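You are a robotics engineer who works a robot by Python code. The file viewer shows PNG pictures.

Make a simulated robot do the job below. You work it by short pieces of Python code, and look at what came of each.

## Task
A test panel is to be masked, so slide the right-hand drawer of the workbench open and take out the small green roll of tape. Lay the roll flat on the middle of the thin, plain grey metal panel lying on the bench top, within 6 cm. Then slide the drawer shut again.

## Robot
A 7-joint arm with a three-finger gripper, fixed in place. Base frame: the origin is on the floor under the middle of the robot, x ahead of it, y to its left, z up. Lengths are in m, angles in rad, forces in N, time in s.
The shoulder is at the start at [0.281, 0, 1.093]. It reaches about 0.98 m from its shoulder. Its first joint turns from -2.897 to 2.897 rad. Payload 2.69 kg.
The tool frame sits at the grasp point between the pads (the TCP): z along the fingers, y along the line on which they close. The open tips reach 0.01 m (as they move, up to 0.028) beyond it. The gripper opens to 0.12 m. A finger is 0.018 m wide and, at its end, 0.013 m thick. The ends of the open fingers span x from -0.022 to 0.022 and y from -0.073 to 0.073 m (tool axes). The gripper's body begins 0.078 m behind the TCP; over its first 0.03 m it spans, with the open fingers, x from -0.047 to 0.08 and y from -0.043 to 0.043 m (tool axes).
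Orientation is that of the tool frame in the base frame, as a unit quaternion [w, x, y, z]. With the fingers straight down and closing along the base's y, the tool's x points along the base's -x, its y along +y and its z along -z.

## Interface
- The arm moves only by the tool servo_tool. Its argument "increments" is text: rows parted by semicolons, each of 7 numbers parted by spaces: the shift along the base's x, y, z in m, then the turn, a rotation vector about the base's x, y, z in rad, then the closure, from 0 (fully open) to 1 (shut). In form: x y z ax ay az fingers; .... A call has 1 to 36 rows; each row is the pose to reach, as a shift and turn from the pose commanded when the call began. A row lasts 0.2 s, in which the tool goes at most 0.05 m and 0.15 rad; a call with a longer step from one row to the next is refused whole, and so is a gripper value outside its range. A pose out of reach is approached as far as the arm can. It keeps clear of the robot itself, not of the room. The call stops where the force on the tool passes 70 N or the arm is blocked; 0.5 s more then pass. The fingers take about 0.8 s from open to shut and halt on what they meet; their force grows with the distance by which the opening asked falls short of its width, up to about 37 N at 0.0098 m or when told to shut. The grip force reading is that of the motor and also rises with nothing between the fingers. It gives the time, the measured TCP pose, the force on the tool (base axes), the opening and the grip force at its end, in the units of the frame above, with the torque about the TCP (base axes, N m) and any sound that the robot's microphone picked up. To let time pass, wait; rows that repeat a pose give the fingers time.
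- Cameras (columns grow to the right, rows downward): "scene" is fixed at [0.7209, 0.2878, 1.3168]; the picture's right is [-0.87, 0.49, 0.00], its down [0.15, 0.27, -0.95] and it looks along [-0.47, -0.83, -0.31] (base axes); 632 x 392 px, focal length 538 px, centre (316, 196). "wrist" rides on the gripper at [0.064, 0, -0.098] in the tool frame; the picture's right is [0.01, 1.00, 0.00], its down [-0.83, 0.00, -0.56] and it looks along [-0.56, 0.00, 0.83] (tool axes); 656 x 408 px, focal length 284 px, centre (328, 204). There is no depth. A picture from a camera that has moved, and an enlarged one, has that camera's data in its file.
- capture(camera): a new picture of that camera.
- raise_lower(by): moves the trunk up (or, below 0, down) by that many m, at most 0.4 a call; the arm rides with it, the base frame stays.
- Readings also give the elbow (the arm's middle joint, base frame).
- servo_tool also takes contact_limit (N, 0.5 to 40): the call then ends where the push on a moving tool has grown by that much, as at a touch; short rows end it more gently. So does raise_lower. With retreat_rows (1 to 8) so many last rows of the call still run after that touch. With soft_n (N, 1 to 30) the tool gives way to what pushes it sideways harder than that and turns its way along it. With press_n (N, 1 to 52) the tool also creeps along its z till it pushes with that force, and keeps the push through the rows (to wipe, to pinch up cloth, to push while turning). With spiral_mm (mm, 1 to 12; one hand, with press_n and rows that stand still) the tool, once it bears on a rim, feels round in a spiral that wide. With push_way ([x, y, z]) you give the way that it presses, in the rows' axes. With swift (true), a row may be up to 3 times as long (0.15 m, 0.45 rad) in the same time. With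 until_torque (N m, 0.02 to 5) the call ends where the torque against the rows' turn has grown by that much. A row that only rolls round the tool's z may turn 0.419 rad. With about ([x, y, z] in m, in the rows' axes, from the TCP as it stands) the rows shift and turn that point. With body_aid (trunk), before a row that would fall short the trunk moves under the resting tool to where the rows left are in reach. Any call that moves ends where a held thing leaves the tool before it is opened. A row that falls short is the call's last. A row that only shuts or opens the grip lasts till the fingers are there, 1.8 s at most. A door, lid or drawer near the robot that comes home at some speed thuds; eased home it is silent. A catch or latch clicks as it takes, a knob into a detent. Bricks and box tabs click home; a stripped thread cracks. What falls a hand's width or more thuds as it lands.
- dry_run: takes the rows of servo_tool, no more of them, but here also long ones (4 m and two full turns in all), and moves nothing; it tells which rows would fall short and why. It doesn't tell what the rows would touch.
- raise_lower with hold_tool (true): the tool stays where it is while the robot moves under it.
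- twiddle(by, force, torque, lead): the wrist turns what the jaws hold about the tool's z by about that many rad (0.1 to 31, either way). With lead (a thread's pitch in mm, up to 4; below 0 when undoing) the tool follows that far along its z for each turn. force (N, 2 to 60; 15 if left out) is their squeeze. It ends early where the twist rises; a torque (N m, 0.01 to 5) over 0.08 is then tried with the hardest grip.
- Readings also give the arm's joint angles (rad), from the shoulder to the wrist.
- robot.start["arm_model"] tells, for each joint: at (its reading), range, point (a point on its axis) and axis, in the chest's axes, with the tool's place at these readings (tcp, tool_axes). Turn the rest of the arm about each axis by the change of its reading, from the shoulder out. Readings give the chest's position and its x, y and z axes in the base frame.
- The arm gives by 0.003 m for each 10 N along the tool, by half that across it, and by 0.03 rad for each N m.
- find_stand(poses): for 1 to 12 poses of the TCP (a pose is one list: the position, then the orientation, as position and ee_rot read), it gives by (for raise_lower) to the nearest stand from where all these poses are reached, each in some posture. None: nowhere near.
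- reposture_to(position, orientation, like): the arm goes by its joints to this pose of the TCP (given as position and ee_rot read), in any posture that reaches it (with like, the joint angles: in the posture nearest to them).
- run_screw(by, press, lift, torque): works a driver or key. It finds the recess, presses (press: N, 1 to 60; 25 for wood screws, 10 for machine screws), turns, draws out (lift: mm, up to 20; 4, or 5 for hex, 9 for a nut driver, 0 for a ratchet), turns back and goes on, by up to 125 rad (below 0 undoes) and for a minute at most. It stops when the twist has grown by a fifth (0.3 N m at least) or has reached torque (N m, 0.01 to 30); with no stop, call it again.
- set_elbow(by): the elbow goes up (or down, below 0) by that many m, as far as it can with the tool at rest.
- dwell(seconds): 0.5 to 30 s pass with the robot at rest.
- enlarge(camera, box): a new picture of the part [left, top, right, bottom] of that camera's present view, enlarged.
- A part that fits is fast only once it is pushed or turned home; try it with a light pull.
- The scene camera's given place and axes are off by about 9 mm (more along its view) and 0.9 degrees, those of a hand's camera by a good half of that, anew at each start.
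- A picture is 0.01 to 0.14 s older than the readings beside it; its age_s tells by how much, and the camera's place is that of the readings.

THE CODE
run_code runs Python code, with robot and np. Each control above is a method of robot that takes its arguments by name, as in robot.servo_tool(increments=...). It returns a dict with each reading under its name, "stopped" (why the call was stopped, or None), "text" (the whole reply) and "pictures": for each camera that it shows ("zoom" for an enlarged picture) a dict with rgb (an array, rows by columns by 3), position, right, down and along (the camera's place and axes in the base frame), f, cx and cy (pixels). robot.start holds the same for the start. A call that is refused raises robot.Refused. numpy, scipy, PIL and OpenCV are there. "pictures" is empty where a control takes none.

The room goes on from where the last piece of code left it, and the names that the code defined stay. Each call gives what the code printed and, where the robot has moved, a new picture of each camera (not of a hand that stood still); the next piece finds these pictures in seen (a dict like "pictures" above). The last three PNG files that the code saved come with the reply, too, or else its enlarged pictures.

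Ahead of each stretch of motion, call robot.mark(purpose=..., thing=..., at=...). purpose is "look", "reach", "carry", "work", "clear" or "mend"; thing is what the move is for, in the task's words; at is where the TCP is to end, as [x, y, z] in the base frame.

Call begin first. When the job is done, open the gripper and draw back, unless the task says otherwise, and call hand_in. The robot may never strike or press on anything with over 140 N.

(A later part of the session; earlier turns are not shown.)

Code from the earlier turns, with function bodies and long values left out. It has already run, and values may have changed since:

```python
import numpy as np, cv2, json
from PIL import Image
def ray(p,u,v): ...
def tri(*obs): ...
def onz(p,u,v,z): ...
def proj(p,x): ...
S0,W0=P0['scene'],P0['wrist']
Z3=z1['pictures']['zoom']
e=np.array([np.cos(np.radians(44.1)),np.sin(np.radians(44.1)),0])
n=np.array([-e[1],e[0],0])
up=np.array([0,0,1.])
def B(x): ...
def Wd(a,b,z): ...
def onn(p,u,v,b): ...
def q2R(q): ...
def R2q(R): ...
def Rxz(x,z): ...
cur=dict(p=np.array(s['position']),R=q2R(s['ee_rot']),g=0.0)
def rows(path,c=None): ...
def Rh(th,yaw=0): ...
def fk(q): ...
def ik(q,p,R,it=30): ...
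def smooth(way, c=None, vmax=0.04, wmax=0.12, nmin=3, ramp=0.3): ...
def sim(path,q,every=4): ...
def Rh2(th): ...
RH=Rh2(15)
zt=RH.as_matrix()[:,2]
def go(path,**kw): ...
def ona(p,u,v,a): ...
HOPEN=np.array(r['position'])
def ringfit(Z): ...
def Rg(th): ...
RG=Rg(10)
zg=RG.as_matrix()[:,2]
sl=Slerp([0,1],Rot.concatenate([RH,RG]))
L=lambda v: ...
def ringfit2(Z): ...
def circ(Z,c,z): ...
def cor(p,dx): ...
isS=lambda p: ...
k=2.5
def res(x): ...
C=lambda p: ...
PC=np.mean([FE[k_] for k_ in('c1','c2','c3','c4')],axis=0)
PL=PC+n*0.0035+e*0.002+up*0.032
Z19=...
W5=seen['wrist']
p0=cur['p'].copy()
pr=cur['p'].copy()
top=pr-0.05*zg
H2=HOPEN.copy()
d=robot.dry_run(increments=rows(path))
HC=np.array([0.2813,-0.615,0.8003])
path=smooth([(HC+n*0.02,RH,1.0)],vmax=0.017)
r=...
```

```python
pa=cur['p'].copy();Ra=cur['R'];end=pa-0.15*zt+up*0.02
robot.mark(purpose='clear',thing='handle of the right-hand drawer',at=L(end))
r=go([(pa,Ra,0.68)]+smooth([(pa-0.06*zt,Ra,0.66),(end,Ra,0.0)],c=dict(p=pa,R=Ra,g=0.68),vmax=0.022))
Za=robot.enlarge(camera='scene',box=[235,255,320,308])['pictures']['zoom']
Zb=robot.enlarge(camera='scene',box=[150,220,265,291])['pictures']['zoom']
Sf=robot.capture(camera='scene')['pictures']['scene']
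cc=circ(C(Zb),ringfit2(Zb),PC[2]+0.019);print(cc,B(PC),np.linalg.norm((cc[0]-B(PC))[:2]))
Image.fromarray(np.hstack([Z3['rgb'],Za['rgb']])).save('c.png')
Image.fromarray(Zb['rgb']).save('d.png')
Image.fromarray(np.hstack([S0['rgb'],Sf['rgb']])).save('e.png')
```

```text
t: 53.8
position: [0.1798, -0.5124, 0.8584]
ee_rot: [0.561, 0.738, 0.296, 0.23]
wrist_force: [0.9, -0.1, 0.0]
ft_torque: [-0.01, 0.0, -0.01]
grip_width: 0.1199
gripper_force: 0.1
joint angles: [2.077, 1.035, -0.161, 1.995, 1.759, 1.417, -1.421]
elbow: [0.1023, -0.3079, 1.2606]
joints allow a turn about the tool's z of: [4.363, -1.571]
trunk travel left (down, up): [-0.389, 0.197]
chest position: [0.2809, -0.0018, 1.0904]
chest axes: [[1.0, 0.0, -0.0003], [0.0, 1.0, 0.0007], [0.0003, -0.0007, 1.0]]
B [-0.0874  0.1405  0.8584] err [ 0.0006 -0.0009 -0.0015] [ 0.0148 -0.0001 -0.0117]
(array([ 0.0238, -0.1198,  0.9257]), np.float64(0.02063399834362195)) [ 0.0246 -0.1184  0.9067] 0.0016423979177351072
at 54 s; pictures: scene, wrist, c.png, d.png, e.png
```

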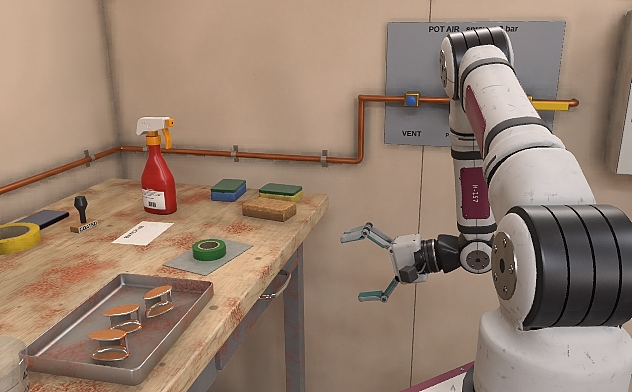

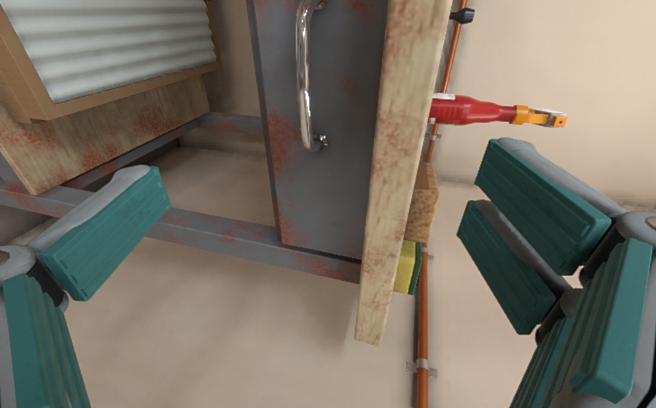

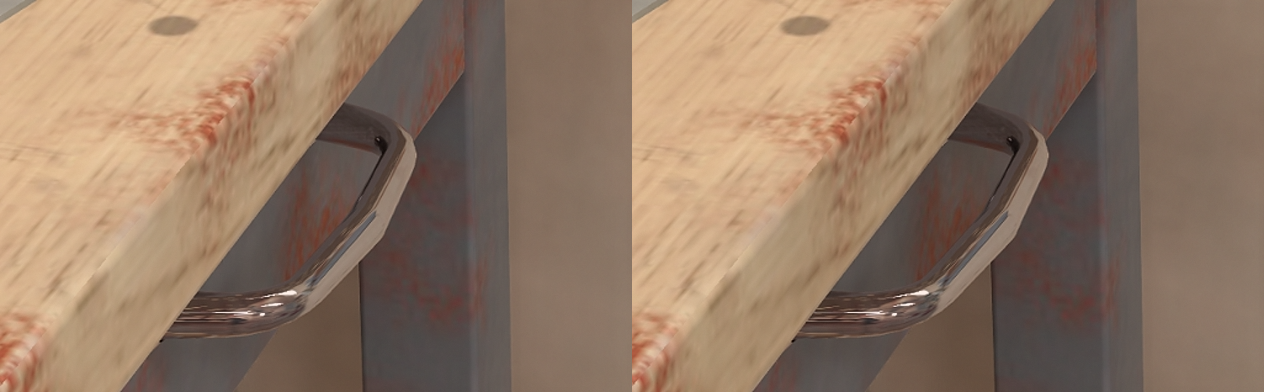

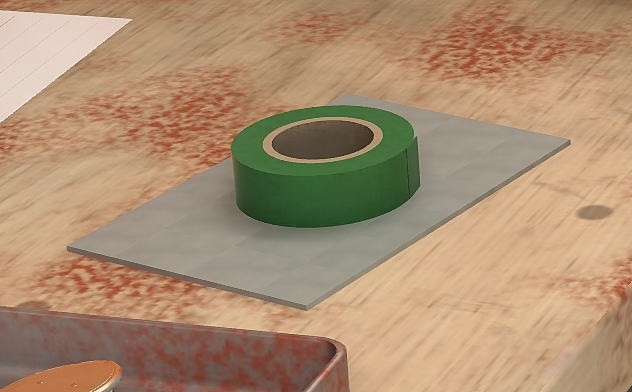

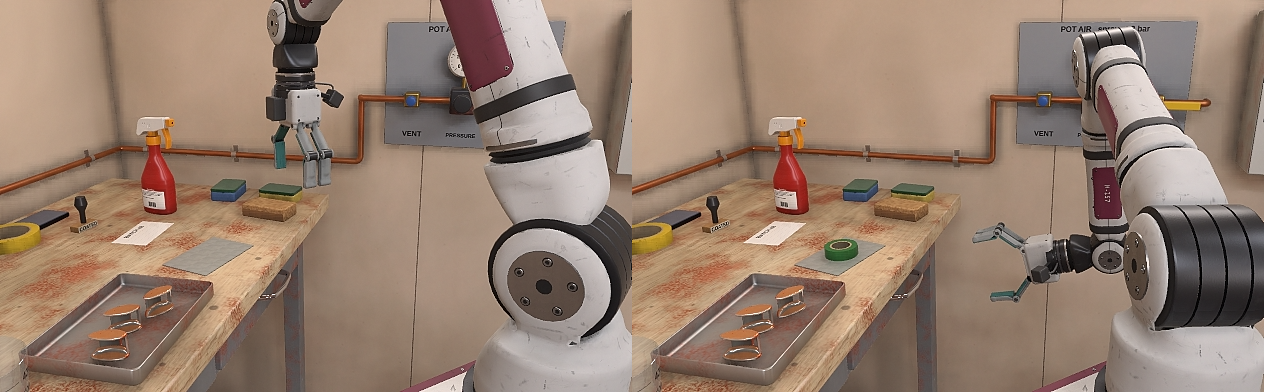

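Request:
hand_in()

```text
Handed in.
```

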